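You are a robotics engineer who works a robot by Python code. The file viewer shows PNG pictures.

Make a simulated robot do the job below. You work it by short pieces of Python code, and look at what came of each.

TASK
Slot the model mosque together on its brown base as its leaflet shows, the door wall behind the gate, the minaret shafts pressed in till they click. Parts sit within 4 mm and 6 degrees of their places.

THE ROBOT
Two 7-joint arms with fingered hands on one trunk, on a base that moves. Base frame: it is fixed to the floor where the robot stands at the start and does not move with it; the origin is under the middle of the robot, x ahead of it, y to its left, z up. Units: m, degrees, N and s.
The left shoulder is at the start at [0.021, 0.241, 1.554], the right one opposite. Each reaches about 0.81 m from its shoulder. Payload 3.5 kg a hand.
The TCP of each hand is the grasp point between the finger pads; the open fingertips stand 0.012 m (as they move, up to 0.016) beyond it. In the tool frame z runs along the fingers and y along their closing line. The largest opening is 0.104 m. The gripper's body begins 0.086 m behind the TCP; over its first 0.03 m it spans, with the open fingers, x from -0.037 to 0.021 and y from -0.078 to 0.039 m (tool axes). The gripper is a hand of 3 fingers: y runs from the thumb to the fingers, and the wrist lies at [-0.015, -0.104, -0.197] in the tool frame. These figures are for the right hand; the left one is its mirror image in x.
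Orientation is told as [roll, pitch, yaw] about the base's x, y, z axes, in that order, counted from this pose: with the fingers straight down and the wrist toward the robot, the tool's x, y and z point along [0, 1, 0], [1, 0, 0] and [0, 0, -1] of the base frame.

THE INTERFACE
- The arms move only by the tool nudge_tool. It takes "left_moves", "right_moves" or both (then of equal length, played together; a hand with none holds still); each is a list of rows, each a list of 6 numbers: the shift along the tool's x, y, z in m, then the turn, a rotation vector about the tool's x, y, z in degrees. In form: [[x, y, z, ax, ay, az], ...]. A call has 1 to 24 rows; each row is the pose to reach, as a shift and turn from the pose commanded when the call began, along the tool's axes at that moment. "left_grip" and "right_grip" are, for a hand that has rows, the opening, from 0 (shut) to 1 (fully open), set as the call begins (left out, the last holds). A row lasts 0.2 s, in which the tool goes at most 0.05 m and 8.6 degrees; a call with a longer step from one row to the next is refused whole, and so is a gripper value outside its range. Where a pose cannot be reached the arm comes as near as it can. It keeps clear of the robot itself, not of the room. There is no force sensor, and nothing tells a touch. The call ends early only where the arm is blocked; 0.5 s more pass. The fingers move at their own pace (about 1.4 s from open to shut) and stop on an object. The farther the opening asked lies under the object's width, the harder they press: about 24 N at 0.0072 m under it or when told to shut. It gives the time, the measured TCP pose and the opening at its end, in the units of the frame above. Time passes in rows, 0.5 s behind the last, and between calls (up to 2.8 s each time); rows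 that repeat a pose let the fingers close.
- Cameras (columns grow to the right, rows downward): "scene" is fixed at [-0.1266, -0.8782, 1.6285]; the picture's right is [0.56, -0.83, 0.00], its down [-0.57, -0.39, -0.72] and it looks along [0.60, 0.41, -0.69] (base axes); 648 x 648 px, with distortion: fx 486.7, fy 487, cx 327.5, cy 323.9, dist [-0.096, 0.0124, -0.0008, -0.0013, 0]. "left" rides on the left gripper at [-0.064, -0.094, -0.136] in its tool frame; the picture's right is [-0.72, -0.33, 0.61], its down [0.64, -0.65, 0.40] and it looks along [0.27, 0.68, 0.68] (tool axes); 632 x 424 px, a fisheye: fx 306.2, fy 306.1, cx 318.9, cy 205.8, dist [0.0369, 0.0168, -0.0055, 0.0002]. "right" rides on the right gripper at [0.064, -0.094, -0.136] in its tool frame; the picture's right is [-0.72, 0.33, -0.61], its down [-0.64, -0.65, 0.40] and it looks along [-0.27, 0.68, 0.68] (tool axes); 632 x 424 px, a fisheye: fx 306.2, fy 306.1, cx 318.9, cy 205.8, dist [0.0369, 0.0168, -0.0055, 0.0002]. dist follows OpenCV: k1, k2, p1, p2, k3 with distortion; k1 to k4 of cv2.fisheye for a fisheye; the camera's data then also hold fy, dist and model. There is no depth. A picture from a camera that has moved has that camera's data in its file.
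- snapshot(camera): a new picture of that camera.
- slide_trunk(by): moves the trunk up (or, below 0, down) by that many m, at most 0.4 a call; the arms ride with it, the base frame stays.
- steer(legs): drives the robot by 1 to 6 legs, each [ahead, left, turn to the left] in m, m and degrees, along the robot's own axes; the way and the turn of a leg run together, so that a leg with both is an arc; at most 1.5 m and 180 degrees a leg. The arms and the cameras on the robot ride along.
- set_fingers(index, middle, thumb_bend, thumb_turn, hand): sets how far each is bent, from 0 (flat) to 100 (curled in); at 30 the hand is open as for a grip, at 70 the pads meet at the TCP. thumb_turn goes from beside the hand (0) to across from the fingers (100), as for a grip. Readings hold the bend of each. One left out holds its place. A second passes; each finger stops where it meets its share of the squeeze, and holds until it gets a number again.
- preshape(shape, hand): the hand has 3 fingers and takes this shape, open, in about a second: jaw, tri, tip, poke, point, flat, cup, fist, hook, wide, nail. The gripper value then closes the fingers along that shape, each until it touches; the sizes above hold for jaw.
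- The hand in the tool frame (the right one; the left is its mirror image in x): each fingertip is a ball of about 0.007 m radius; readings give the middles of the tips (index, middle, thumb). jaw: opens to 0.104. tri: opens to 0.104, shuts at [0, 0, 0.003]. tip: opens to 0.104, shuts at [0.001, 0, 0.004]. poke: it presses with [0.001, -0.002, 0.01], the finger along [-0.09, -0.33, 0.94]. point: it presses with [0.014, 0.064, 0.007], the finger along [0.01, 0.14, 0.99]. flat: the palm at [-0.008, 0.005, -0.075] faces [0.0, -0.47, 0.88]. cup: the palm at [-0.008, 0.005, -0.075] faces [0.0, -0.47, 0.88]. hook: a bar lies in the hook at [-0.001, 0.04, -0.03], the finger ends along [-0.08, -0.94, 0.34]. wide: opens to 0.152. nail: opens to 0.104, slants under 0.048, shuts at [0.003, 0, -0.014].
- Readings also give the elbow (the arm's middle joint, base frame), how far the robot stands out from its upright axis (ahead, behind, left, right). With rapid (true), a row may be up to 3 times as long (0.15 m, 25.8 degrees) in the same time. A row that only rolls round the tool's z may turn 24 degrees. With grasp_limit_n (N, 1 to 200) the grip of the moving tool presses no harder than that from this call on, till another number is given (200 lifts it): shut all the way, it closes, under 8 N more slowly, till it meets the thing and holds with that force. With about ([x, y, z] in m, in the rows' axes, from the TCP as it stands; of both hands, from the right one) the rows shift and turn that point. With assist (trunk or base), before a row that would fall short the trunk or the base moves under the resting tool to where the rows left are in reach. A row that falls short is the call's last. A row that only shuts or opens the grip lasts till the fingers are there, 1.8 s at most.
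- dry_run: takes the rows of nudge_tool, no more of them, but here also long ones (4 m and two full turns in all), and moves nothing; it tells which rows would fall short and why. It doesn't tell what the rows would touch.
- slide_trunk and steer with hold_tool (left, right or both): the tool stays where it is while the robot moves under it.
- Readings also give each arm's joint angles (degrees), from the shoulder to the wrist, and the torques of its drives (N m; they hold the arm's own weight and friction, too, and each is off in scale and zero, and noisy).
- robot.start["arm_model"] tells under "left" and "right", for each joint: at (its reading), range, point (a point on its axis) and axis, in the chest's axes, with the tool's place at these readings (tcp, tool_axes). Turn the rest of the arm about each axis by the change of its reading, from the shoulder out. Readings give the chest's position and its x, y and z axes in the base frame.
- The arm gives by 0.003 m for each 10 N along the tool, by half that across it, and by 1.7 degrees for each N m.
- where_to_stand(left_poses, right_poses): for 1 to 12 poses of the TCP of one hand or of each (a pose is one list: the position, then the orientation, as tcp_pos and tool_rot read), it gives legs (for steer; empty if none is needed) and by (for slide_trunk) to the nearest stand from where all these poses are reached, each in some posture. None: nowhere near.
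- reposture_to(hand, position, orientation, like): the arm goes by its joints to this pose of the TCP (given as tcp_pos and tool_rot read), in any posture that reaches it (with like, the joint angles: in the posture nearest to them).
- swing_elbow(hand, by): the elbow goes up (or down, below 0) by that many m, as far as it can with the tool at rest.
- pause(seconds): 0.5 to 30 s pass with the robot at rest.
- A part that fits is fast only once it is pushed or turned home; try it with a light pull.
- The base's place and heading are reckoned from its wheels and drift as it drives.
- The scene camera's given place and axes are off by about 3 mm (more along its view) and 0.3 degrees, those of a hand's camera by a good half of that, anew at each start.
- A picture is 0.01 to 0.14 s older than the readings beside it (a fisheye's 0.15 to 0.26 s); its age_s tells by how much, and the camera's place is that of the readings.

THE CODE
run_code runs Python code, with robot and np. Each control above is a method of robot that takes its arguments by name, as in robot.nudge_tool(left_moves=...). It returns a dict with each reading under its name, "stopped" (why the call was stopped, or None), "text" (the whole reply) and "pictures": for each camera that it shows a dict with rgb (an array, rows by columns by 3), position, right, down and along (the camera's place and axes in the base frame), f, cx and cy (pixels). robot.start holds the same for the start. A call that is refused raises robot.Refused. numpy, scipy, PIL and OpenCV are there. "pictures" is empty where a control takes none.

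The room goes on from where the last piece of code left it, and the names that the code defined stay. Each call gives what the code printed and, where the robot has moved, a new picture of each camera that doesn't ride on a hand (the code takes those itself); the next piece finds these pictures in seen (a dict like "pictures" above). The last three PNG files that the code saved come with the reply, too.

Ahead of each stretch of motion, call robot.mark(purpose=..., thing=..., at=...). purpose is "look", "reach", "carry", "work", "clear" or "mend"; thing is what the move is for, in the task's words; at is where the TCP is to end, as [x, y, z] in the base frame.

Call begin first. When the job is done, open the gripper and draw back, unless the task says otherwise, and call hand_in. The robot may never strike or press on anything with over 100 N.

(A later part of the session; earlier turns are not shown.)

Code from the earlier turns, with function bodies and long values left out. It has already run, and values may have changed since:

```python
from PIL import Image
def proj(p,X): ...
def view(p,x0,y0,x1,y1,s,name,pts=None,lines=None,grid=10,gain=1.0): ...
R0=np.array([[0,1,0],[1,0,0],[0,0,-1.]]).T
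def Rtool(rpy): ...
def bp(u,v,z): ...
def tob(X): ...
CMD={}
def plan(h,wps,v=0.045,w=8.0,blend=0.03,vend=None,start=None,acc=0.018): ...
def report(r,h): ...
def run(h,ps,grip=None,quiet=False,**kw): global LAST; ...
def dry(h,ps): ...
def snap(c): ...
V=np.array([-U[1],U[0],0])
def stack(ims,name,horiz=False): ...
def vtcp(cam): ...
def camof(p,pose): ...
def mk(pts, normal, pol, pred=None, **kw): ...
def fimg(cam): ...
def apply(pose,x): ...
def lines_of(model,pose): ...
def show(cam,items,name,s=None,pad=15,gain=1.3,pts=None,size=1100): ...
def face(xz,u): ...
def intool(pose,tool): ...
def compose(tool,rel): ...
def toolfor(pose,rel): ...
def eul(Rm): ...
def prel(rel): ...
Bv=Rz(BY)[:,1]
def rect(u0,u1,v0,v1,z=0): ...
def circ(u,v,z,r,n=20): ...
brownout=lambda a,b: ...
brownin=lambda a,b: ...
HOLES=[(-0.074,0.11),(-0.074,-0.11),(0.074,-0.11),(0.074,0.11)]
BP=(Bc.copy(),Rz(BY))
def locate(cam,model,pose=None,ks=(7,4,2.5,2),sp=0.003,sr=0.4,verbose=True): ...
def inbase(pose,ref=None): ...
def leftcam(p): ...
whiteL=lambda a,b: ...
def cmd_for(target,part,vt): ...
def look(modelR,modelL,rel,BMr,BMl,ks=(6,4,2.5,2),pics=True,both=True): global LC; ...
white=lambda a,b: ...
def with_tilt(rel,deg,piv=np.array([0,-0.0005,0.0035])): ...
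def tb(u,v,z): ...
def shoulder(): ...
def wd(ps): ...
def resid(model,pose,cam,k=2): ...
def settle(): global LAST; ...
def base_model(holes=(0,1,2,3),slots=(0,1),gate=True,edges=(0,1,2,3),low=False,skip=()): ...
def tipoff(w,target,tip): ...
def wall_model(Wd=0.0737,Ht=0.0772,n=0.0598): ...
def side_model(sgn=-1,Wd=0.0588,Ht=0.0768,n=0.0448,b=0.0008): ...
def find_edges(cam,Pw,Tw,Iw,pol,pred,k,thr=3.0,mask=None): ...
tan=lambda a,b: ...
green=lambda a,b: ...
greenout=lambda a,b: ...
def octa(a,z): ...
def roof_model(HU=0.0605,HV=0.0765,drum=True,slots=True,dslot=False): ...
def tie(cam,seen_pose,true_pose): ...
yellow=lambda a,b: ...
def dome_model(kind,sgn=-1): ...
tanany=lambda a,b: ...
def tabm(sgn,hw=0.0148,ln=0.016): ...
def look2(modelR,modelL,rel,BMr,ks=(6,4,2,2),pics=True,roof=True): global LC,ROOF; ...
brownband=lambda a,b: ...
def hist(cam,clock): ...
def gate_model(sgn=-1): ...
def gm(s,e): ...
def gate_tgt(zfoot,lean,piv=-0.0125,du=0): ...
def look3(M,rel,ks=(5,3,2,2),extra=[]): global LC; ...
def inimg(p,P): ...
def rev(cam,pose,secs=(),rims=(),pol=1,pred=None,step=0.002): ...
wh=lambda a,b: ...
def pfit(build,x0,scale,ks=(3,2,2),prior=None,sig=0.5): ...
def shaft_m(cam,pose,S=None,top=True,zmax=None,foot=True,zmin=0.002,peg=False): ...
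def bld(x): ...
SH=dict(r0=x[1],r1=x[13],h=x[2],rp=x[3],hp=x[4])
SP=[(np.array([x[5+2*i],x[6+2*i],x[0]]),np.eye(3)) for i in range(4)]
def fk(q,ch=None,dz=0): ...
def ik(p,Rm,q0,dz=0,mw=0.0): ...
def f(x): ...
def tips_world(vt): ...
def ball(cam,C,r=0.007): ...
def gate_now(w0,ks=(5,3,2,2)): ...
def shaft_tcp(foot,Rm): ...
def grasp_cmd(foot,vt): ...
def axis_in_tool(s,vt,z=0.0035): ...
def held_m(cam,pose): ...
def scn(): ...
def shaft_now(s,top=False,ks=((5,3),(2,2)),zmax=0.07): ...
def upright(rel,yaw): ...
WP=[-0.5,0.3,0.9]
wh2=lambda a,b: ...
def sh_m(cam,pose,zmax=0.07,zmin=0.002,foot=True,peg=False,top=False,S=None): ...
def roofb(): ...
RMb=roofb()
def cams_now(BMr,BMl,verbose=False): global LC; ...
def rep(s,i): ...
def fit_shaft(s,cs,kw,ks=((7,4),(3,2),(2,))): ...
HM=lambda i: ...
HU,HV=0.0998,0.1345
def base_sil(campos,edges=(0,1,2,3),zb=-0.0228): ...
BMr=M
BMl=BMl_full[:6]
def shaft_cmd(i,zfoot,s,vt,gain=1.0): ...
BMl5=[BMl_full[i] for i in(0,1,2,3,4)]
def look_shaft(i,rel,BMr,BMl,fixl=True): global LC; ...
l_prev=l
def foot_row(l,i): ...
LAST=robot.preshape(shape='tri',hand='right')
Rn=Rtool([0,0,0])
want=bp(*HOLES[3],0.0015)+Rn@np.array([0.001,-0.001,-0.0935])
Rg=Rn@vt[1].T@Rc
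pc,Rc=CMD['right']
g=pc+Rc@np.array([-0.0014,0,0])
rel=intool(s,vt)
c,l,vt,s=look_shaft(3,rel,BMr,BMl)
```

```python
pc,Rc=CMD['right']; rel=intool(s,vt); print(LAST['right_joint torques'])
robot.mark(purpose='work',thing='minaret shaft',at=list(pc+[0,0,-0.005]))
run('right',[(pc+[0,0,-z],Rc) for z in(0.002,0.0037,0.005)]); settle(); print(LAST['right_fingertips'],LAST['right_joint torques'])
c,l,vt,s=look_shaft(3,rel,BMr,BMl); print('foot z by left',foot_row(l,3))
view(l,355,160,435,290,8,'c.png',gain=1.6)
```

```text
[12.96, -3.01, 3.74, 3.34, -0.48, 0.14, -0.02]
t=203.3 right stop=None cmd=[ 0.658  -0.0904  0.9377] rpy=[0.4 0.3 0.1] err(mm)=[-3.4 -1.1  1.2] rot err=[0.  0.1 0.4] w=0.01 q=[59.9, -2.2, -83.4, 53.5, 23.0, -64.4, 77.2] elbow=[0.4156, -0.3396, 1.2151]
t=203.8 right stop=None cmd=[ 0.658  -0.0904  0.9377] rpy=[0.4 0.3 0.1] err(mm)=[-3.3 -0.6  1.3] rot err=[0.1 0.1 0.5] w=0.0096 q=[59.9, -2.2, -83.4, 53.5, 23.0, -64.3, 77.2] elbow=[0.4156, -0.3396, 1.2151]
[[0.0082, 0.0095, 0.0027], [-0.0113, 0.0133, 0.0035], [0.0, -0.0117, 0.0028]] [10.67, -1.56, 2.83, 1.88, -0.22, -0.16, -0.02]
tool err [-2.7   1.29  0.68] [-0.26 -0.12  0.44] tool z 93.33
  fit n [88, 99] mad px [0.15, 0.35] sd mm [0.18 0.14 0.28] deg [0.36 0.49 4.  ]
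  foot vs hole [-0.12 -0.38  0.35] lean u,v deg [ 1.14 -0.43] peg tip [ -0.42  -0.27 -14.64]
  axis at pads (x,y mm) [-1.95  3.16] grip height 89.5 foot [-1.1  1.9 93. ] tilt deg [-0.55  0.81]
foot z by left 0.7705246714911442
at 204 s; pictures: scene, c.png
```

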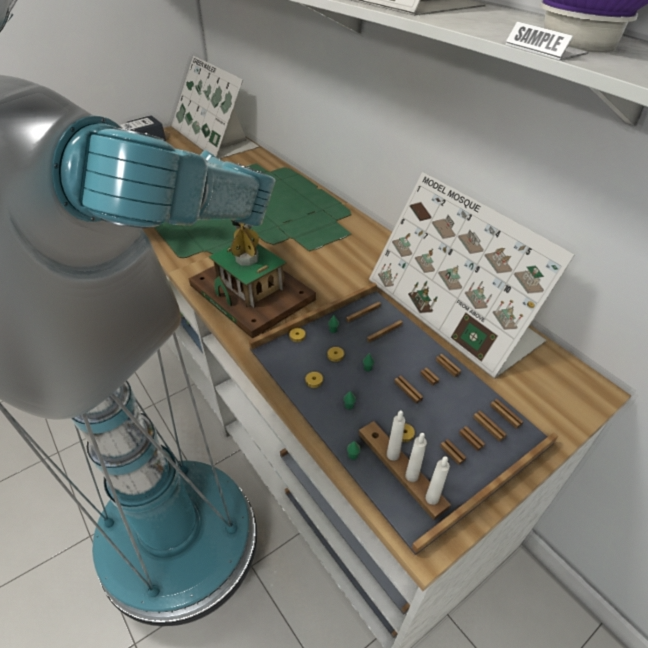

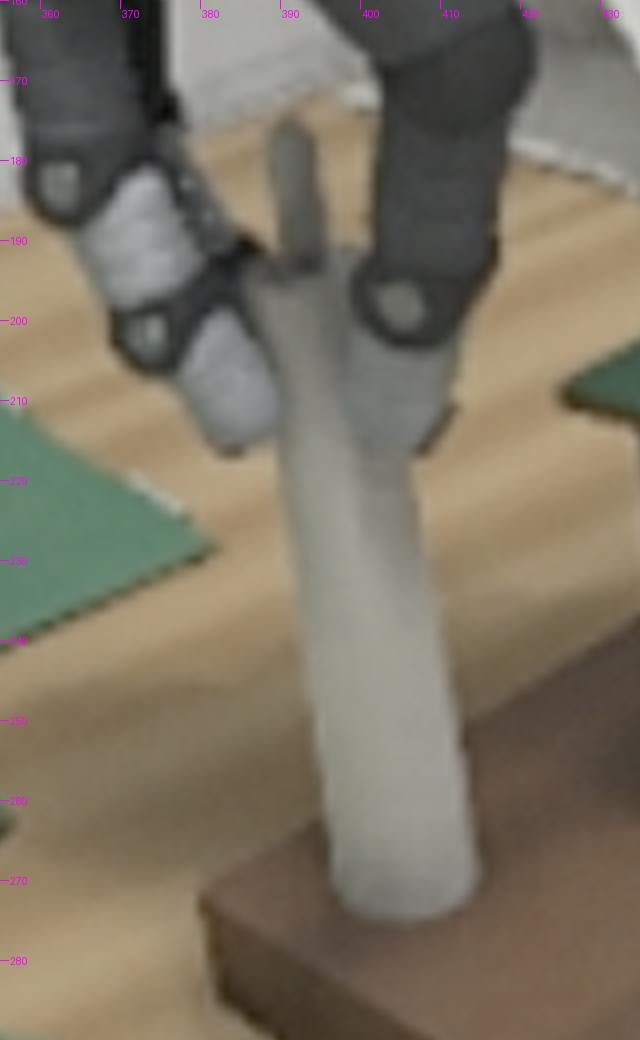

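```python
rel=intool(s,vt)
run('right',[(pc+[0,0,-z],Rc) for z in(0.0068,0.008)]); settle(); print(LAST['right_fingertips'],LAST['right_joint torques'])
c,l,vt,s=look_shaft(3,rel,BMr,BMl); print('foot z by left',foot_row(l,3))
view(l,355,160,435,290,8,'c.png',gain=1.6)
```

```text
t=204.5 right stop=None cmd=[ 0.658  -0.0904  0.9347] rpy=[0.4 0.3 0.1] err(mm)=[-1.4  0.5  4.1] rot err=[ 0.2 -0.1  0.6] w=0.0097 q=[59.8, -2.3, -83.4, 53.2, 22.8, -64.2, 77.3] elbow=[0.4188, -0.3393, 1.2129]
t=205.0 right stop=None cmd=[ 0.658  -0.0904  0.9347] rpy=[0.4 0.3 0.1] err(mm)=[-1.5  0.3  3.9] rot err=[ 0.2 -0.1  0.5] w=0.0097 q=[59.8, -2.3, -83.4, 53.2, 22.7, -64.3, 77.4] elbow=[0.4188, -0.3393, 1.2129]
[[0.0082, 0.0095, 0.0027], [-0.0113, 0.0133, 0.0035], [0.0, -0.0117, 0.0028]] [8.28, -2.13, 1.93, 1.87, 0.35, 0.0, 0.01]
tool err [-2.39  0.9   2.82] [-0.13 -0.25  0.34] tool z 92.47
  fit n [88, 98] mad px [0.17, 0.34] sd mm [0.18 0.14 0.28] deg [0.39 0.53 4.  ]
  foot vs hole [ 0.22 -0.49 -0.44] lean u,v deg [ 2.48 -0.94] peg tip [ -0.43  -0.24 -15.42]
  axis at pads (x,y mm) [-2.98  5.02] grip height 89.5 foot [-1.1  1.7 92.9] tilt deg [-1.22  2.13]
foot z by left 0.46369832830967794
at 205 s; pictures: scene, c.png
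```

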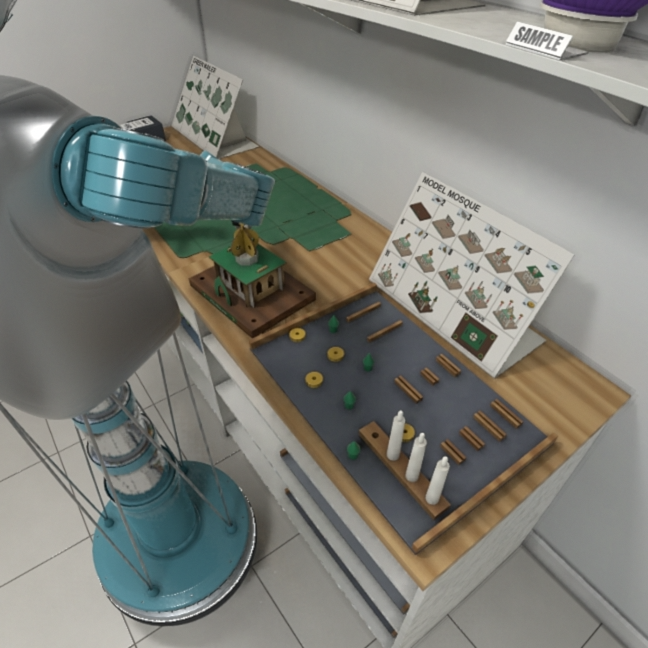

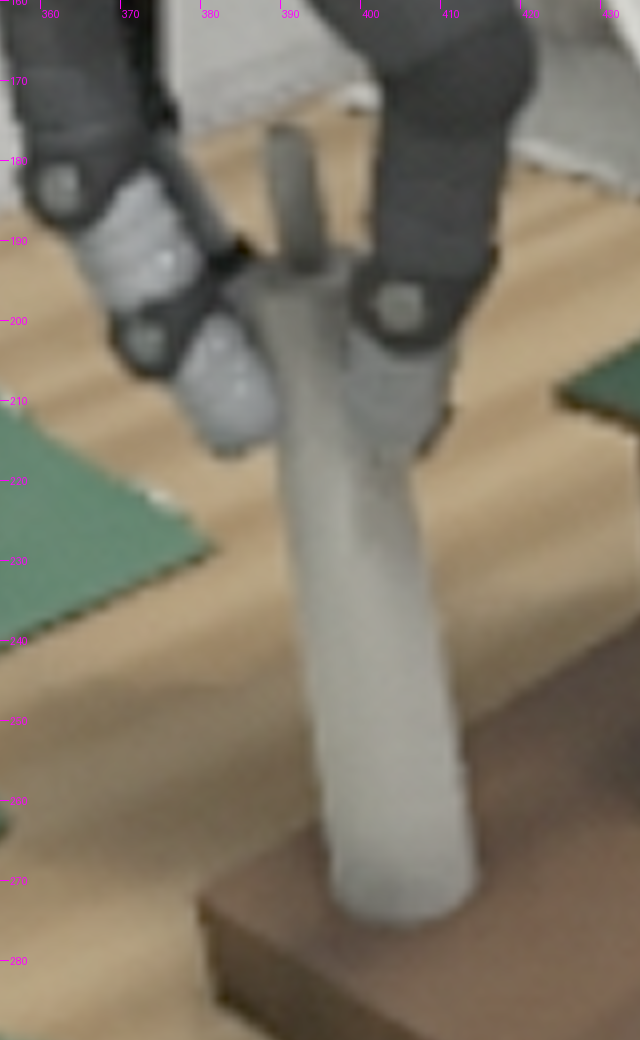

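```python
rel=intool(s,vt); l_pr=l
run('right',[(pc+[0,0,-z],Rc) for z in(0.004,0.0015,0.0)]); settle(); print(LAST['right_fingertips'],LAST['right_joint torques'])
c,l,vt,s=look_shaft(3,(rel[0]+[0,0,0.001],upr if False else rel[1]),BMr,BMl); print('foot z by left',foot_row(l,3))
ims=[view(x_,370,240,430,290,9,'c.png',gain=1.6) for x_ in(l_pr,l)]; stack(ims,'c.png',True)
```

```text
t=205.9 right stop=None cmd=[ 0.658  -0.0904  0.9427] rpy=[0.4 0.3 0.1] err(mm)=[-3.6  0.9 -3.2] rot err=[0.1 0.3 0.5] w=0.0095 q=[59.8, -2.0, -83.2, 53.9, 23.0, -64.7, 77.1] elbow=[0.4192, -0.3419, 1.2111]
t=206.4 right stop=None cmd=[ 0.658  -0.0904  0.9427] rpy=[0.4 0.3 0.1] err(mm)=[-3.6  0.9 -3.2] rot err=[0.1 0.3 0.5] w=0.0095 q=[59.8, -2.0, -83.2, 53.9, 23.0, -64.7, 77.1] elbow=[0.4196, -0.3442, 1.2137]
[[0.0089, 0.0104, 0.0041], [-0.0098, 0.0132, 0.004], [0.0, -0.0117, 0.0028]] [13.88, -1.04, 3.87, 2.16, -0.99, -0.45, -0.08]
tool err [-3.15  1.1  -3.76] [-0.37  0.1   0.33] tool z 93.89
  fit n [90, 104] mad px [0.07, 0.18] sd mm [0.16 0.14 0.29] deg [0.3  0.36 4.  ]
  foot vs hole [-0.34 -0.49  0.87] lean u,v deg [-1.07  0.4 ] peg tip [ -0.06  -0.59 -14.13]
  axis at pads (x,y mm) [0.25 0.32] grip height 89.5 foot [-0.8  2.5 93. ] tilt deg [ 0.65 -1.37]
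foot z by left 0.8497234051369823
at 206 s; pictures: scene, c.png
```

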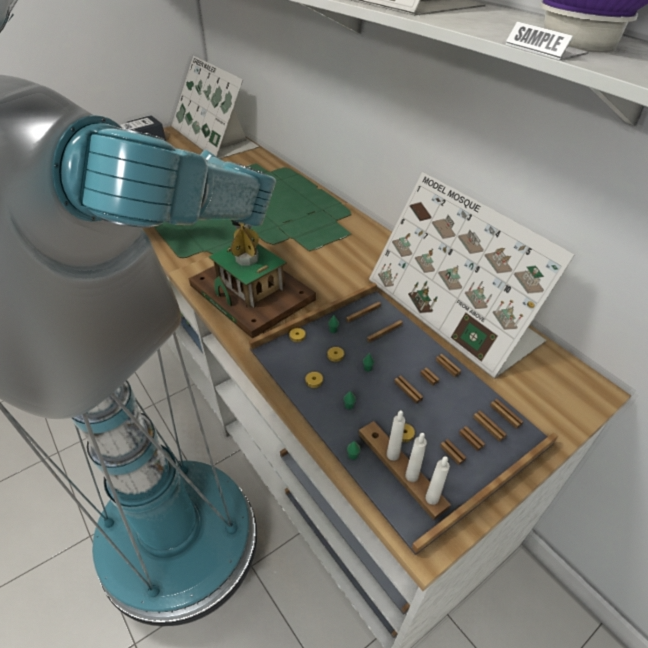

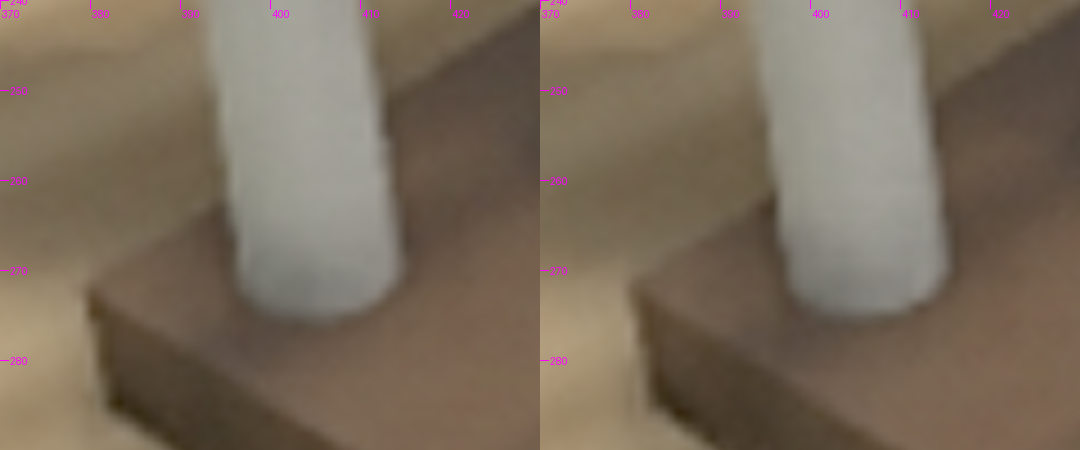

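```python
SHP={3:s}
RP=Rtool([0,0,-12])
TOFF=np.array([-0.0013,-0.0010,-0.0016])      # actual minus commanded at the rack
def rack_cmd(k): return SP[k][0]+RP@np.array([0.0003,-0.001,-0.0945])-TOFF+np.array([0,0.0025,0])
g=rack_cmd(1); print(g)
pc,Rc=CMD['right']
wps=[(pc+[0,0,0.0005],Rc,0.002),(pc+[0,0,0.058],Rc,0.03),(bp(0.105,0.0,0.16),Rtool([0,0,-4])),(bp(0.09,-0.17,0.16),Rtool([0,0,-10])),(tb(0.655,-0.38,1.005),RP),(g+[0,0,0.058],RP),(g,RP,0.018)]
ps=plan('right',wps,blend=0.04); print(len(ps),wd(ps)); print(np.array([tob(p)[0] for p,_ in ps]).round(3).tolist()); dry('right',ps)
```

```text
[ 0.3312 -0.7096  0.9437]
22 [0.54 0.53 0.51 0.49 0.47 0.44 0.42 0.4  0.38 0.35 0.33 0.32 0.31 0.31 0.31 0.31 0.31 0.32 0.34 0.35 0.36 0.37]
[[0.075, 0.109, 0.106], [0.075, 0.109, 0.131], [0.081, 0.088, 0.156], [0.093, 0.046, 0.158], [0.101, 0.003, 0.16], [0.101, -0.041, 0.16], [0.097, -0.085, 0.16], [0.094, -0.129, 0.16], [0.087, -0.172, 0.16], [0.074, -0.214, 0.16], [0.06, -0.256, 0.16], [0.045, -0.297, 0.16], [0.031, -0.339, 0.16], [0.016, -0.38, 0.16], [-0.001, -0.42, 0.16], [-0.026, -0.457, 0.159], [-0.053, -0.491, 0.158], [-0.08, -0.526, 0.158], [-0.104, -0.558, 0.153], [-0.11, -0.566, 0.13], [-0.11, -0.566, 0.112], [-0.11, -0.566, 0.099]]
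every row is in reach
right fingertips at the last pose, as now bent (base frame): [[0.343, -0.705, 0.939], [0.342, -0.723, 0.939], [0.319, -0.708, 0.94]]
at 206 s; pictures: scene
```

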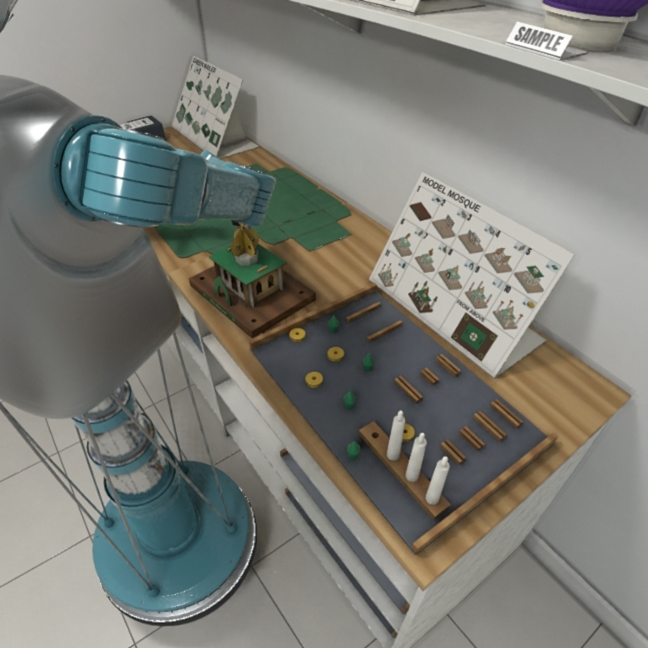

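```python
robot.mark(purpose='clear',thing='minaret shaft',at=list(pc+[0,0,0.058]))
run('right',[CMD['right']],grip=0.36); print(LAST['right_fingertips'])
Lp=snap('left'); print('foot z by left',foot_row(leftcam(Lp),3))
wps=wps[1:]; ps=plan('right',wps,blend=0.04)
robot.mark(purpose='reach',thing='minaret shaft',at=list(g))
run('right',ps); settle()
s,vt=shaft_now(SP[1])
Lp=snap('left'); l=locate(leftcam(Lp),BMl5,ks=(3,2,2),sp=0.001,sr=0.15); print('foot z by left',foot_row(l,3)); view(l,365,150,560,340,5,'c.png',gain=1.4)
```

```text
t=207.9 right stop=None cmd=[ 0.658  -0.0904  0.9427] rpy=[0.4 0.3 0.1] err(mm)=[-1.3 -1.8 -1. ] rot err=[-0.1  0.3  0.4] w=0.0388 q=[59.9, -1.8, -83.1, 54.0, 23.1, -64.9, 77.0] elbow=[0.419, -0.3438, 1.2124]
[[0.0093, 0.0258, 0.0048], [-0.0084, 0.0261, 0.0034], [-0.0003, -0.027, 0.0025]]
foot z by left 0.6330097767874703
t=212.8 right stop=None cmd=[ 0.3312 -0.7096  0.9437] rpy=[  0.   0. -12.] err(mm)=[-0.2 -2.3 -1.2] rot err=[0.  0.  0.5] w=0.0383 q=[77.2, 118.6, -136.7, 112.2, -31.0, -13.5, 116.7] elbow=[0.0806, -0.7048, 1.3801]
t=213.3 right stop=None cmd=[ 0.3312 -0.7096  0.9437] rpy=[  0.   0. -12.] err(mm)=[-0.2 -2.1 -0.9] rot err=[-0.1  0.   0.5] w=0.0383 q=[77.1, 118.6, -136.6, 112.3, -30.9, -13.6, 116.6] elbow=[0.0822, -0.7052, 1.3809]
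  fit n [88, 120] mad px [0.13, 0.1] sd mm [0.14 0.12 0.37] deg [0.14 0.19 4.  ]
[ 0.3326 -0.7126  0.8444] [ 0.1426 -0.1201  0.4307]
  axis at pads (x,y mm) [-2.24  1.34] grip height 93.2 foot [-1.9  1.3 96.7] tilt deg [-0.22  0.  ]
[[0.0093, 0.0258, 0.0048], [-0.0084, 0.0261, 0.0034], [-0.0003, -0.027, 0.0025]]
  fit n [112] mad px [0.12] sd mm [0.2  0.38 0.3 ] deg [0.09 0.08 0.07]
   model seen off by [ 0.23  0.21 -0.02] [0.03 0.04 0.04]
foot z by left 0.9783924513800258
at 213 s; pictures: scene, a.png, b.png, c.png
```

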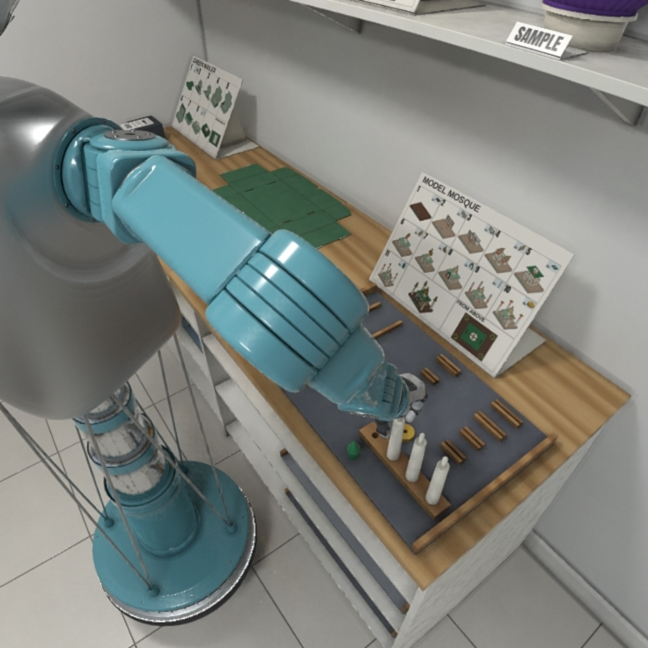

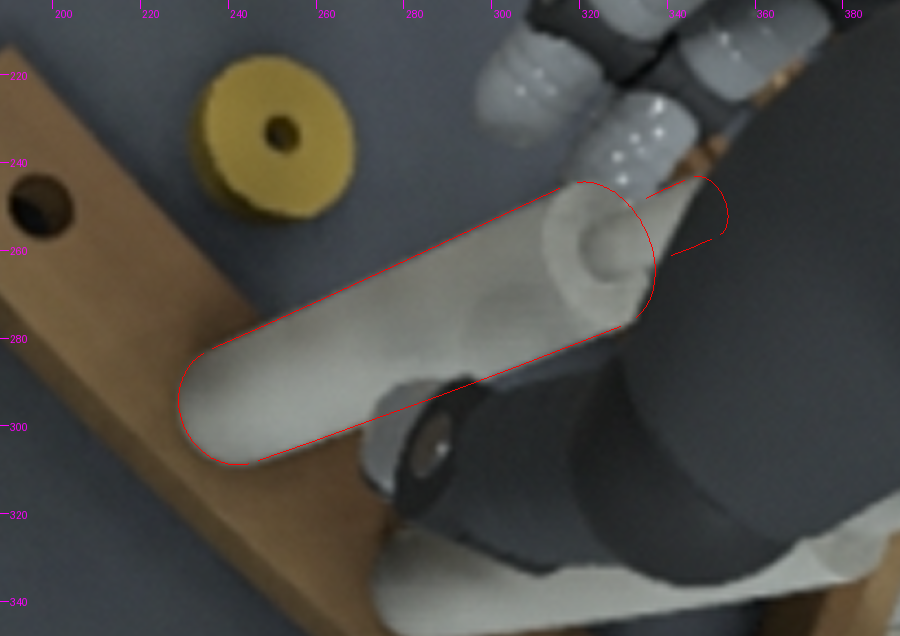

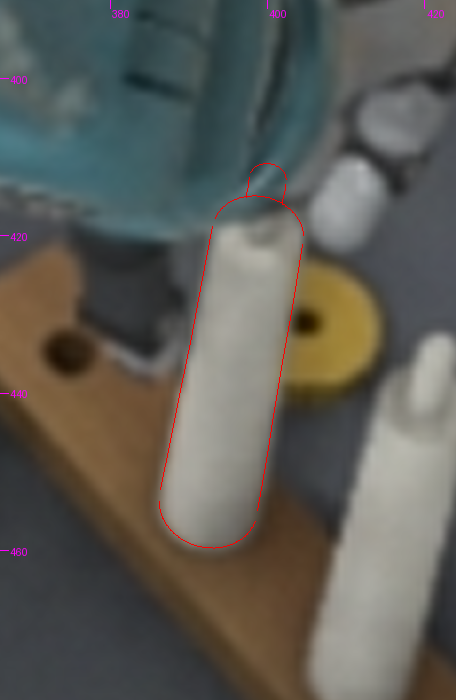

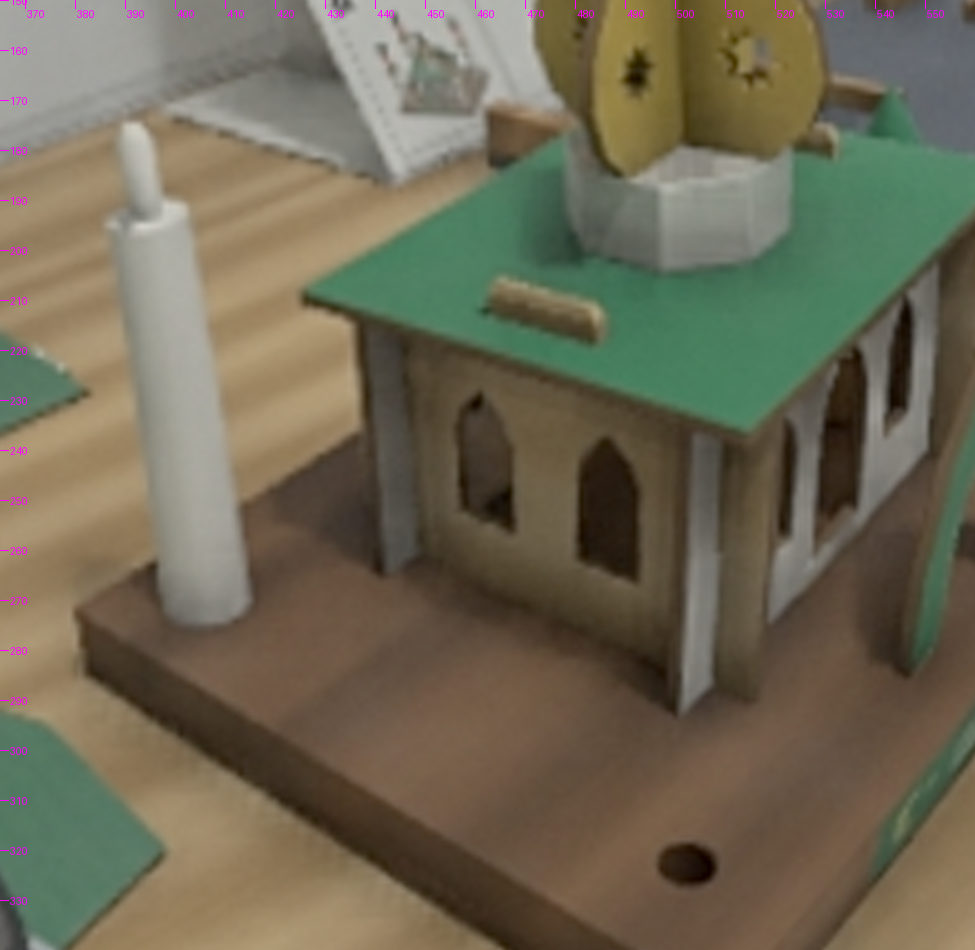

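```python
pc,Rc=CMD['right']; g=pc+Rc@np.array([-0.0018,-0.0003,0])
run('right',[(g,Rc)],quiet=True)
run('right',[(g,Rc)],grip=0.0); print(LAST['right_fingertips'])
s,vt=shaft_now(s)
```

```text
t=215.4 right stop=None cmd=[ 0.3306 -0.7113  0.9437] rpy=[  0.   0. -12.] err(mm)=[-1.2 -1.4 -0.5] rot err=[-0.1  0.   0.5] w=0.0131 q=[77.0, 119.0, -136.3, 112.1, -31.0, -13.1, 116.6] elbow=[0.0805, -0.7046, 1.3798]
[[0.0093, 0.0081, 0.0039], [-0.0098, 0.0136, 0.0032], [0.0001, -0.0186, 0.0019]]
  fit n [82, 116] mad px [0.09, 0.21] sd mm [0.15 0.13 0.39] deg [0.23 0.24 4.  ]
[ 0.3307 -0.7128  0.8476] [ 0.1615 -1.2422 -1.3118]
  axis at pads (x,y mm) [-0.48 -0.87] grip height 91.6 foot [ 0.3  0.9 95.1] tilt deg [-0.49 -1.11]
[[0.0093, 0.0081, 0.0039], [-0.0098, 0.0136, 0.0032], [0.0001, -0.0186, 0.0019]]
at 215 s; pictures: scene, a.png, b.png
```

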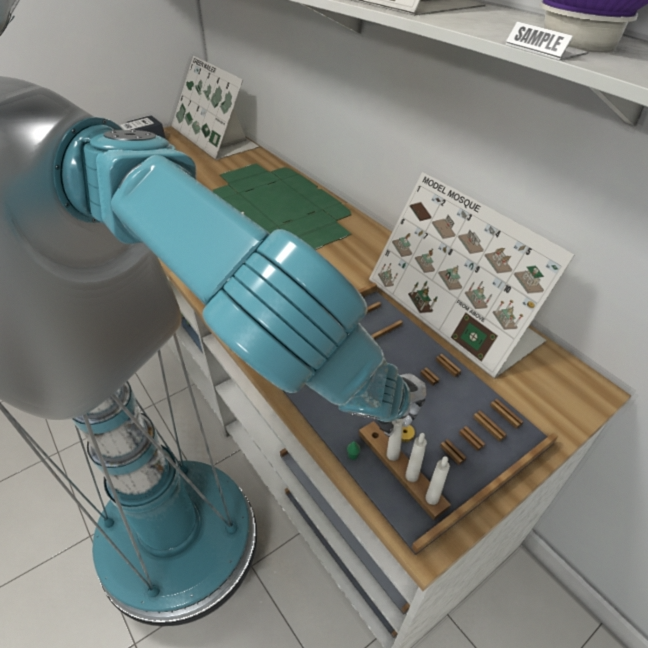

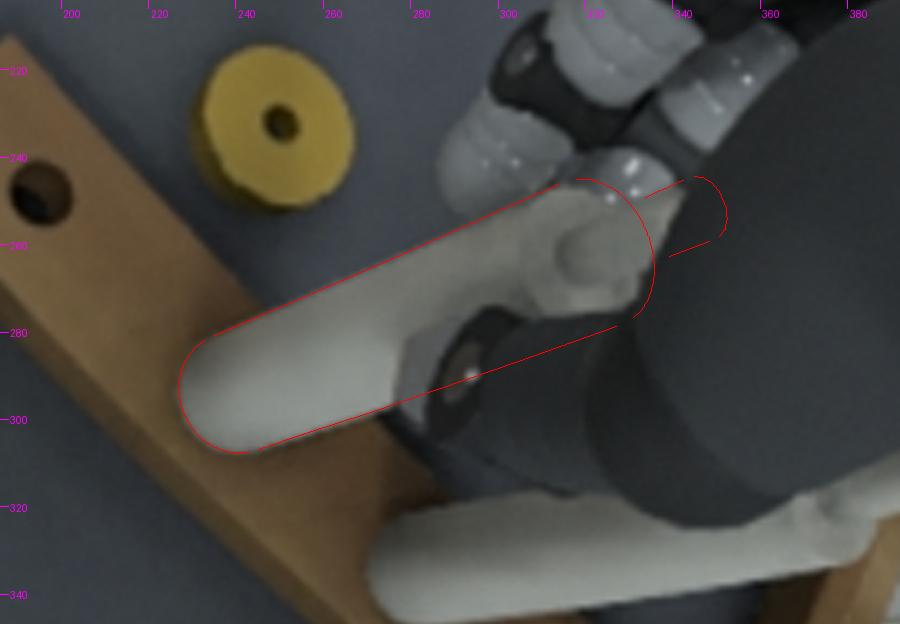

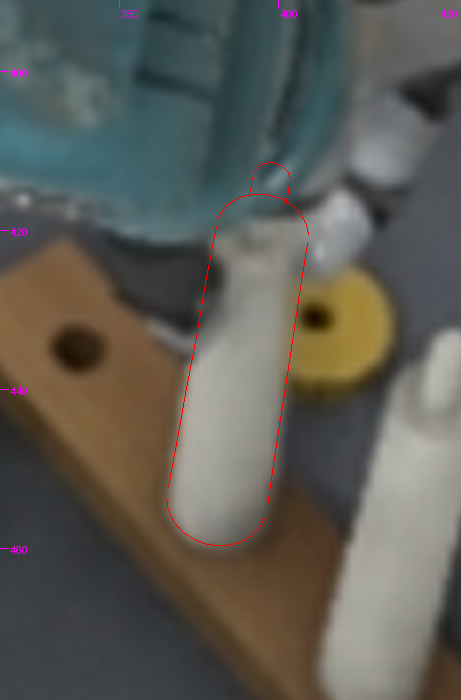

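```python
s,vt=shaft_now(s)
rel=intool(s,vt); RB=upright(rel,-12); print(eul(RB@R0.T))
p0=CMD['right'][0]; hov=bp(*HOLES[2],0.024)-RB@(rel[0]+[0,0,0.002])-np.array([-0.002,0,-0.0015])
wps=[(p0+[0,0,0.03],RP,0.012),(p0+[0,0,0.058],RP,0.03),(tb(0.675,-0.32,1.0),RP),(hov+[0,0,0.022]-0.04*Bv,RB),(hov,RB,0.02)]
ps=plan('right',wps,blend=0.05); print(len(ps),wd(ps)); dry('right',ps)
```

```text
fit n [89, 116] mad px [0.09, 0.2] sd mm [0.15 0.13 0.39] deg [0.23 0.24 4.  ]
[ 0.3307 -0.7128  0.8476] [ 0.0754 -1.2562 -1.1127]
  axis at pads (x,y mm) [-0.41 -0.92] grip height 91.5 foot [ 0.2  0.9 95. ] tilt deg [-0.41 -1.13]
[[0.0093, 0.0081, 0.0039], [-0.0098, 0.0136, 0.0032], [0.0001, -0.0186, 0.0019]]
[ -0.4096   1.1333 -12.0041]
16 [0.36 0.36 0.34 0.32 0.31 0.3  0.3  0.31 0.32 0.32 0.33 0.35 0.37 0.39 0.4  0.41]
every row is in reach
right fingertips at the last pose, as now bent (base frame): [[0.621, -0.297, 0.962], [0.623, -0.316, 0.963], [0.592, -0.301, 0.964]]
at 215 s; pictures: scene, a.png, b.png
```

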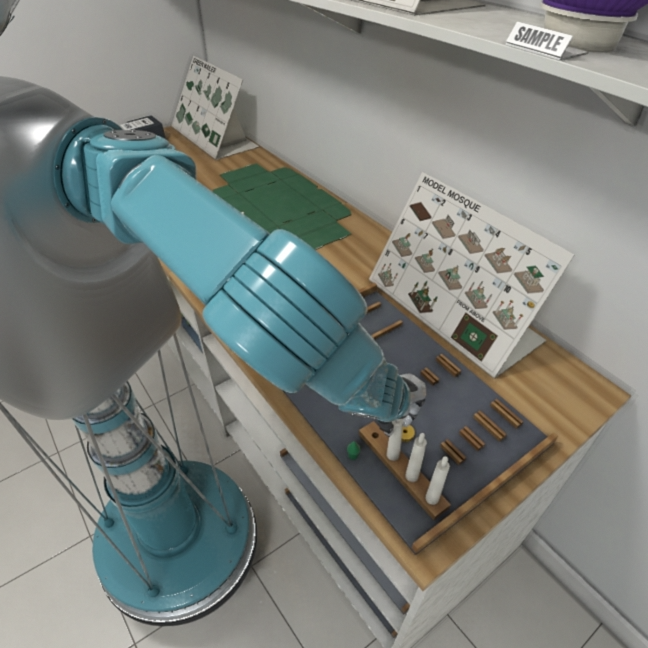

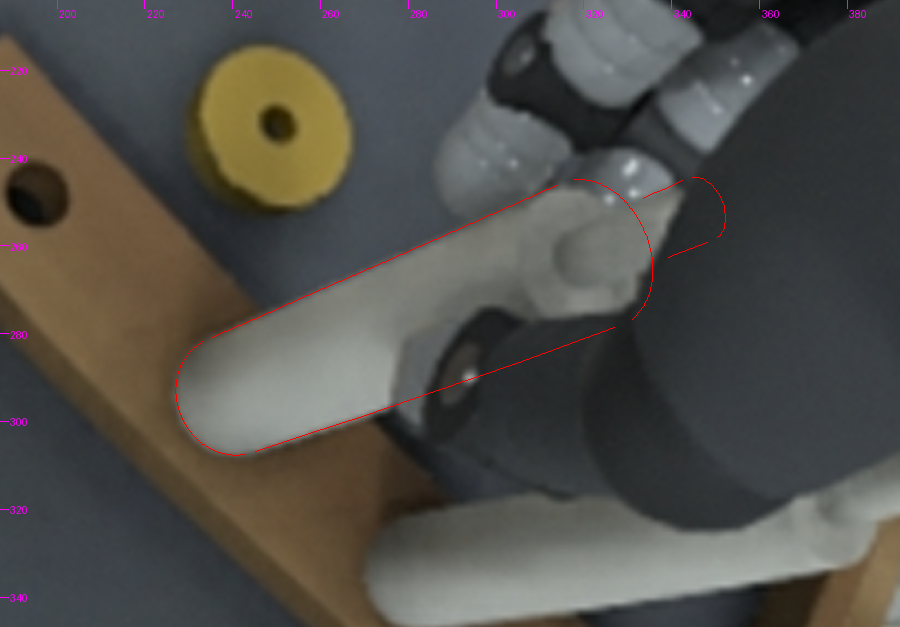

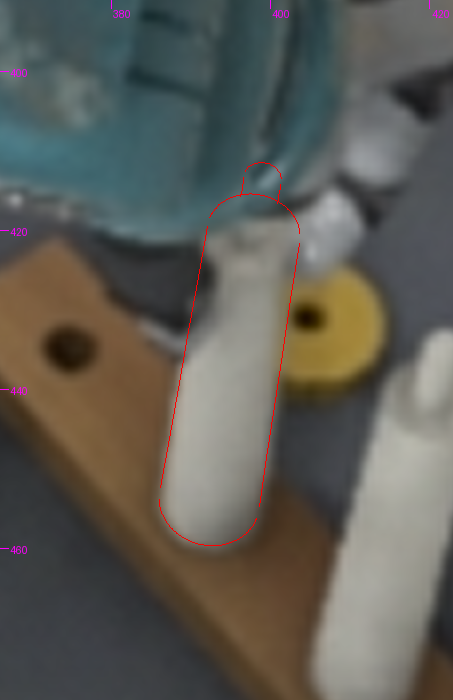

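```python
robot.mark(purpose='carry',thing='minaret shaft',at=list(hov-[0,0,0.024]))
run('right',plan('right',[(p0+[0,0,0.028],RP,0.010)])); T_=np.array(LAST['right_fingertips']); print(T_.tolist())
s,vt=shaft_now((s[0]+[0,0,0.028],s[1]),ks=((8,5),(4,3),(2,2)))
```

```text
t=216.5 right stop=None cmd=[ 0.3306 -0.7113  0.9717] rpy=[  0.   0. -12.] err(mm)=[-2.1 -0.9  0.1] rot err=[0.  0.  0.5] w=0.0091 q=[68.1, 121.3, -127.1, 116.3, -27.1, -12.3, 115.0] elbow=[0.0774, -0.7021, 1.4061]
[[0.0072, 0.0044, 0.0026], [-0.0085, 0.0137, 0.0038], [0.0, -0.0129, 0.0023]]
  fit n [91, 116] mad px [0.09, 0.16] sd mm [0.14 0.12 0.41] deg [0.17 0.25 4.  ]
[ 0.328  -0.7114  0.8757] [ 2.3313 -0.1849 -0.1644]
  axis at pads (x,y mm) [-2.35 -1.9 ] grip height 91.4 foot [ 1.2 -2.5 94.8] tilt deg [-2.24  0.37]
[[0.0072, 0.0044, 0.0026], [-0.0085, 0.0137, 0.0038], [0.0, -0.0129, 0.0023]]
at 216 s; pictures: scene, a.png, b.png
```

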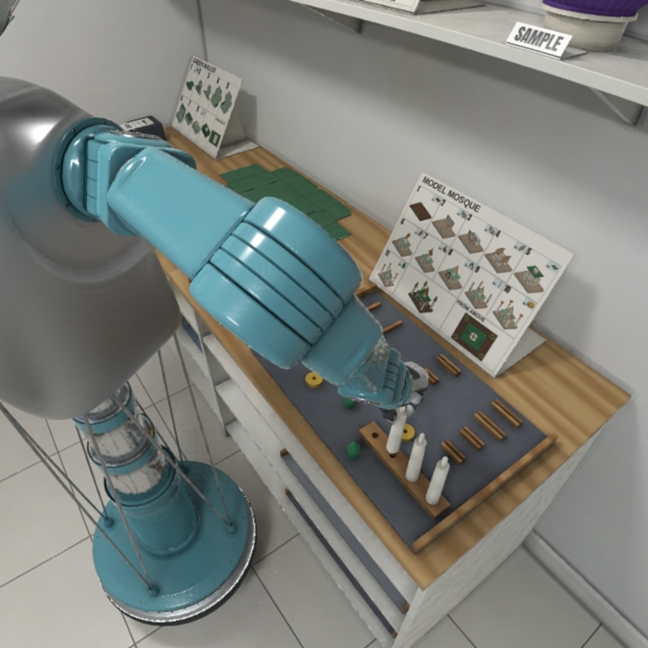

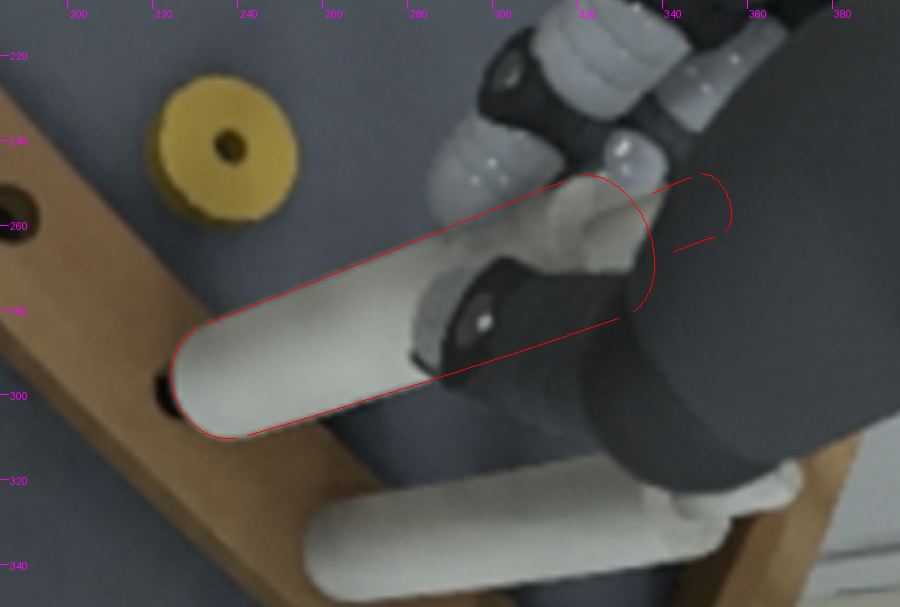

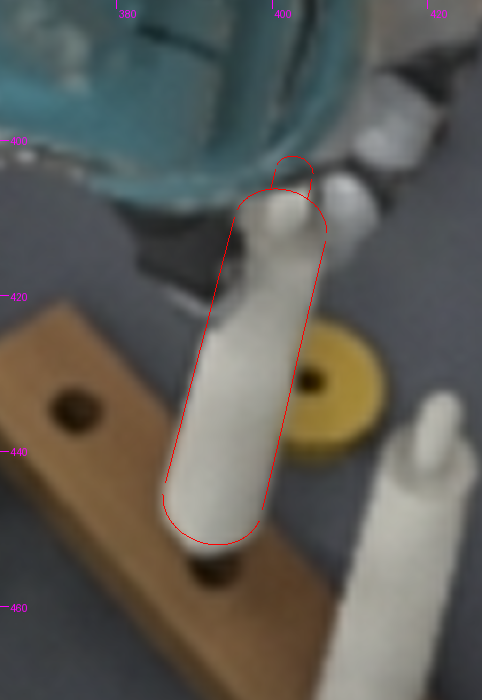

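```python
rel=intool(s,vt); RB=upright(rel,-12); print(eul(RB@R0.T))
p0=CMD['right'][0]; hov=bp(*HOLES[2],0.024)-RB@(rel[0]+[0,0,0.002])-np.array([-0.002,0,-0.0015])
wps=[(p0+[0,0,0.03]+0.01*V,RP,0.03),(tb(0.675,-0.32,1.0),RP),(hov+[0,0,0.022]-0.04*Bv,RB),(hov,RB,0.02)]
ps=plan('right',wps,blend=0.05); print(len(ps),wd(ps).min())
run('right',ps); settle(); print(LAST['right_fingertips'])
Rp=snap('right'); Lp=snap('left')
Image.fromarray(Rp['rgb']).save('a.png'); view(Lp,420,60,600,260,4.4,'b.png',gain=1.4)
```

```text
[ -2.2412  -0.3657 -11.9928]
15 0.3
t=220.0 right stop=None cmd=[ 0.6139 -0.3023  0.9674] rpy=[ -2.2  -0.4 -12. ] err(mm)=[-2.  -1.4 -2.6] rot err=[-0.   0.1  0.1] w=0.0053 q=[54.9, 36.5, -81.2, 100.6, 20.6, -81.8, 88.7] elbow=[0.3995, -0.5423, 1.2162]
t=220.5 right stop=None cmd=[ 0.6139 -0.3023  0.9674] rpy=[ -2.2  -0.4 -12. ] err(mm)=[-2.3 -1.3 -2.5] rot err=[0.1 0.1 0.2] w=0.0043 q=[54.9, 36.6, -81.2, 100.8, 20.5, -81.8, 88.7] elbow=[0.3995, -0.5423, 1.2162]
[[0.005, -0.0022, 0.0008], [-0.0132, 0.012, 0.0035], [0.0001, -0.0115, 0.0032]]
at 220 s; pictures: scene, a.png, b.png
```

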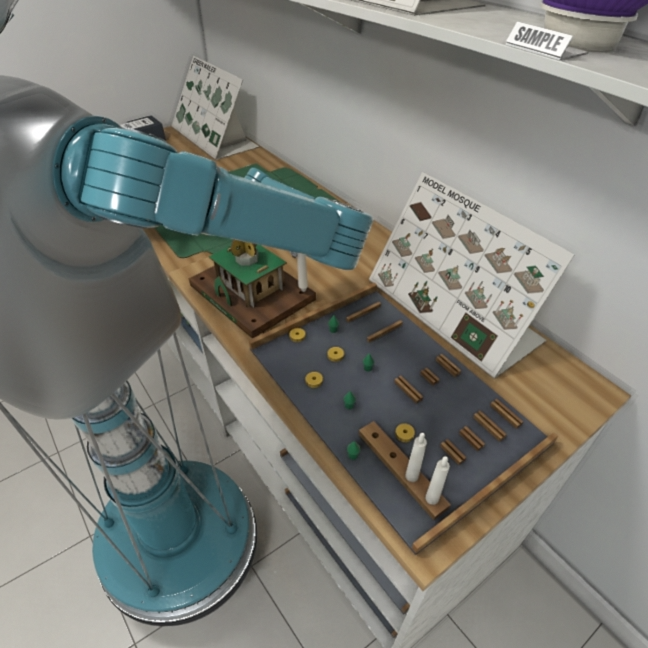

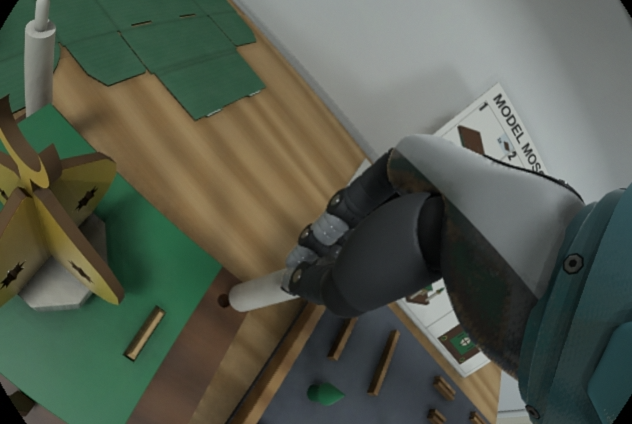

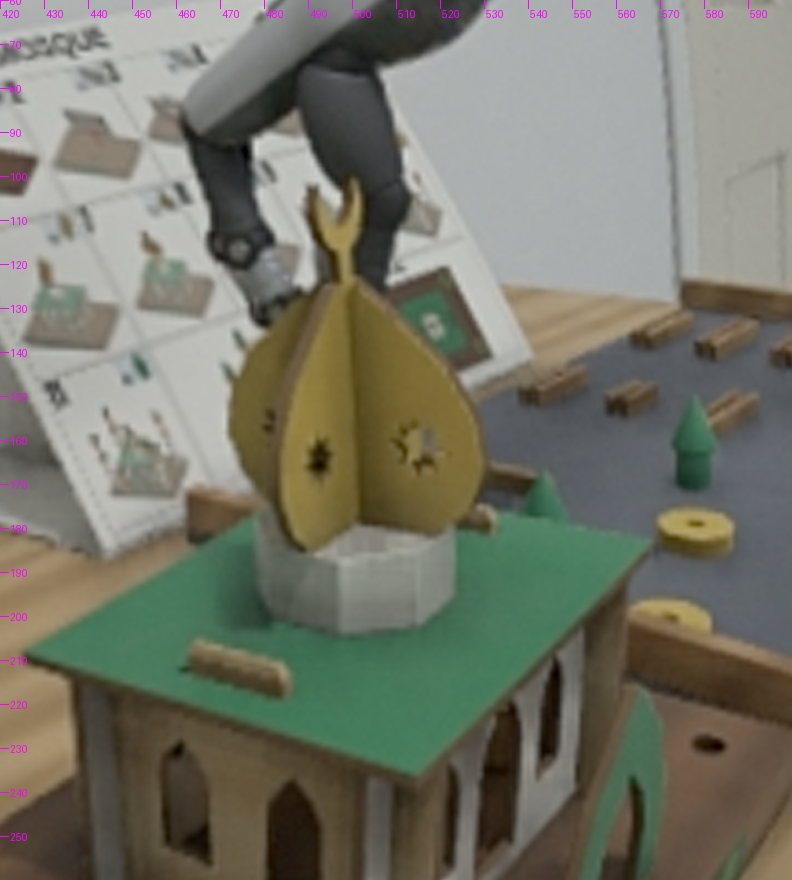

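```python
OFF=np.array([-0.002,0,-0.002])
c0=camof(Rp,(CMD['right'][0]+OFF,CMD['right'][1])); print(tob(c0['position']))
BMr=base_sil(c0['position'],(0,1))+HM(2)+RMb
c=locate(c0,BMr,ks=(6,3,2,2),sp=0.002); vt=vtcp(c); print('tool err',((vt[0]-CMD['right'][0])*1000).round(2))
Sn=scn()
BMs=[mk([(-HU,-HV,0),(HU,-HV,0)],(0,0,1),0,None,closed=False,step=0.006,trim=0.004),mk([(HU,-HV,0),(HU,-0.07,0)],(0,0,1),-1,None,closed=False,step=0.006,trim=0.004)]+HM(1)+HM(0)+HM(2)+RMb
Sm=locate(Sn,BMs,ks=(3,2,2),sp=0.002,sr=0.1)
s=fit_shaft(compose(vt,rel),[c,Sm],[dict(zmax=0.06),dict(zmax=0.075)],ks=((9,6),(4,3),(2,2))); rep(s,2); axis_in_tool(s,vt)
show(c,[(BMr,BP),(sh_m(c,s),s)],'a.png'); show(Sm,[(BMs,BP),(sh_m(Sm,s,0.075),s)],'b.png',pad=10); view(c,205,255,325,325,9,'c.png',gain=1.5,lines=lines_of(HM(2),BP)+lines_of(sh_m(c,s),s))
```

```text
[[-0.0199 -0.0384  0.2535]]
  fit n [138] mad px [0.16] sd mm [0.12 0.08 0.16] deg [0.05 0.1  0.05]
   model seen off by [0.09 1.8  1.67] [-0.23  0.6  -0.29]
tool err [-2.7  -2.02 -3.64]
  fit n [234] mad px [0.19] sd mm [0.78 0.75 0.82] deg [0.07 0.08 0.08]
   model seen off by [-1.16 -1.73  1.52] [-0.05  0.04 -0.04]
  fit n [84, 98] mad px [0.08, 0.29] sd mm [0.17 0.19 0.44] deg [0.3  0.23 2.23]
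  foot vs hole [ 2.32 -5.03 22.35] lean u,v deg [-1.93 -0.27] peg tip [ 2.82 -4.96  7.36]
  axis at pads (x,y mm) [-5.78 -2.55] grip height 93.0 foot [-2.3 -0.9 96.5] tilt deg [-2.14 -1.03]
at 220 s; pictures: a.png, b.png, c.png
```

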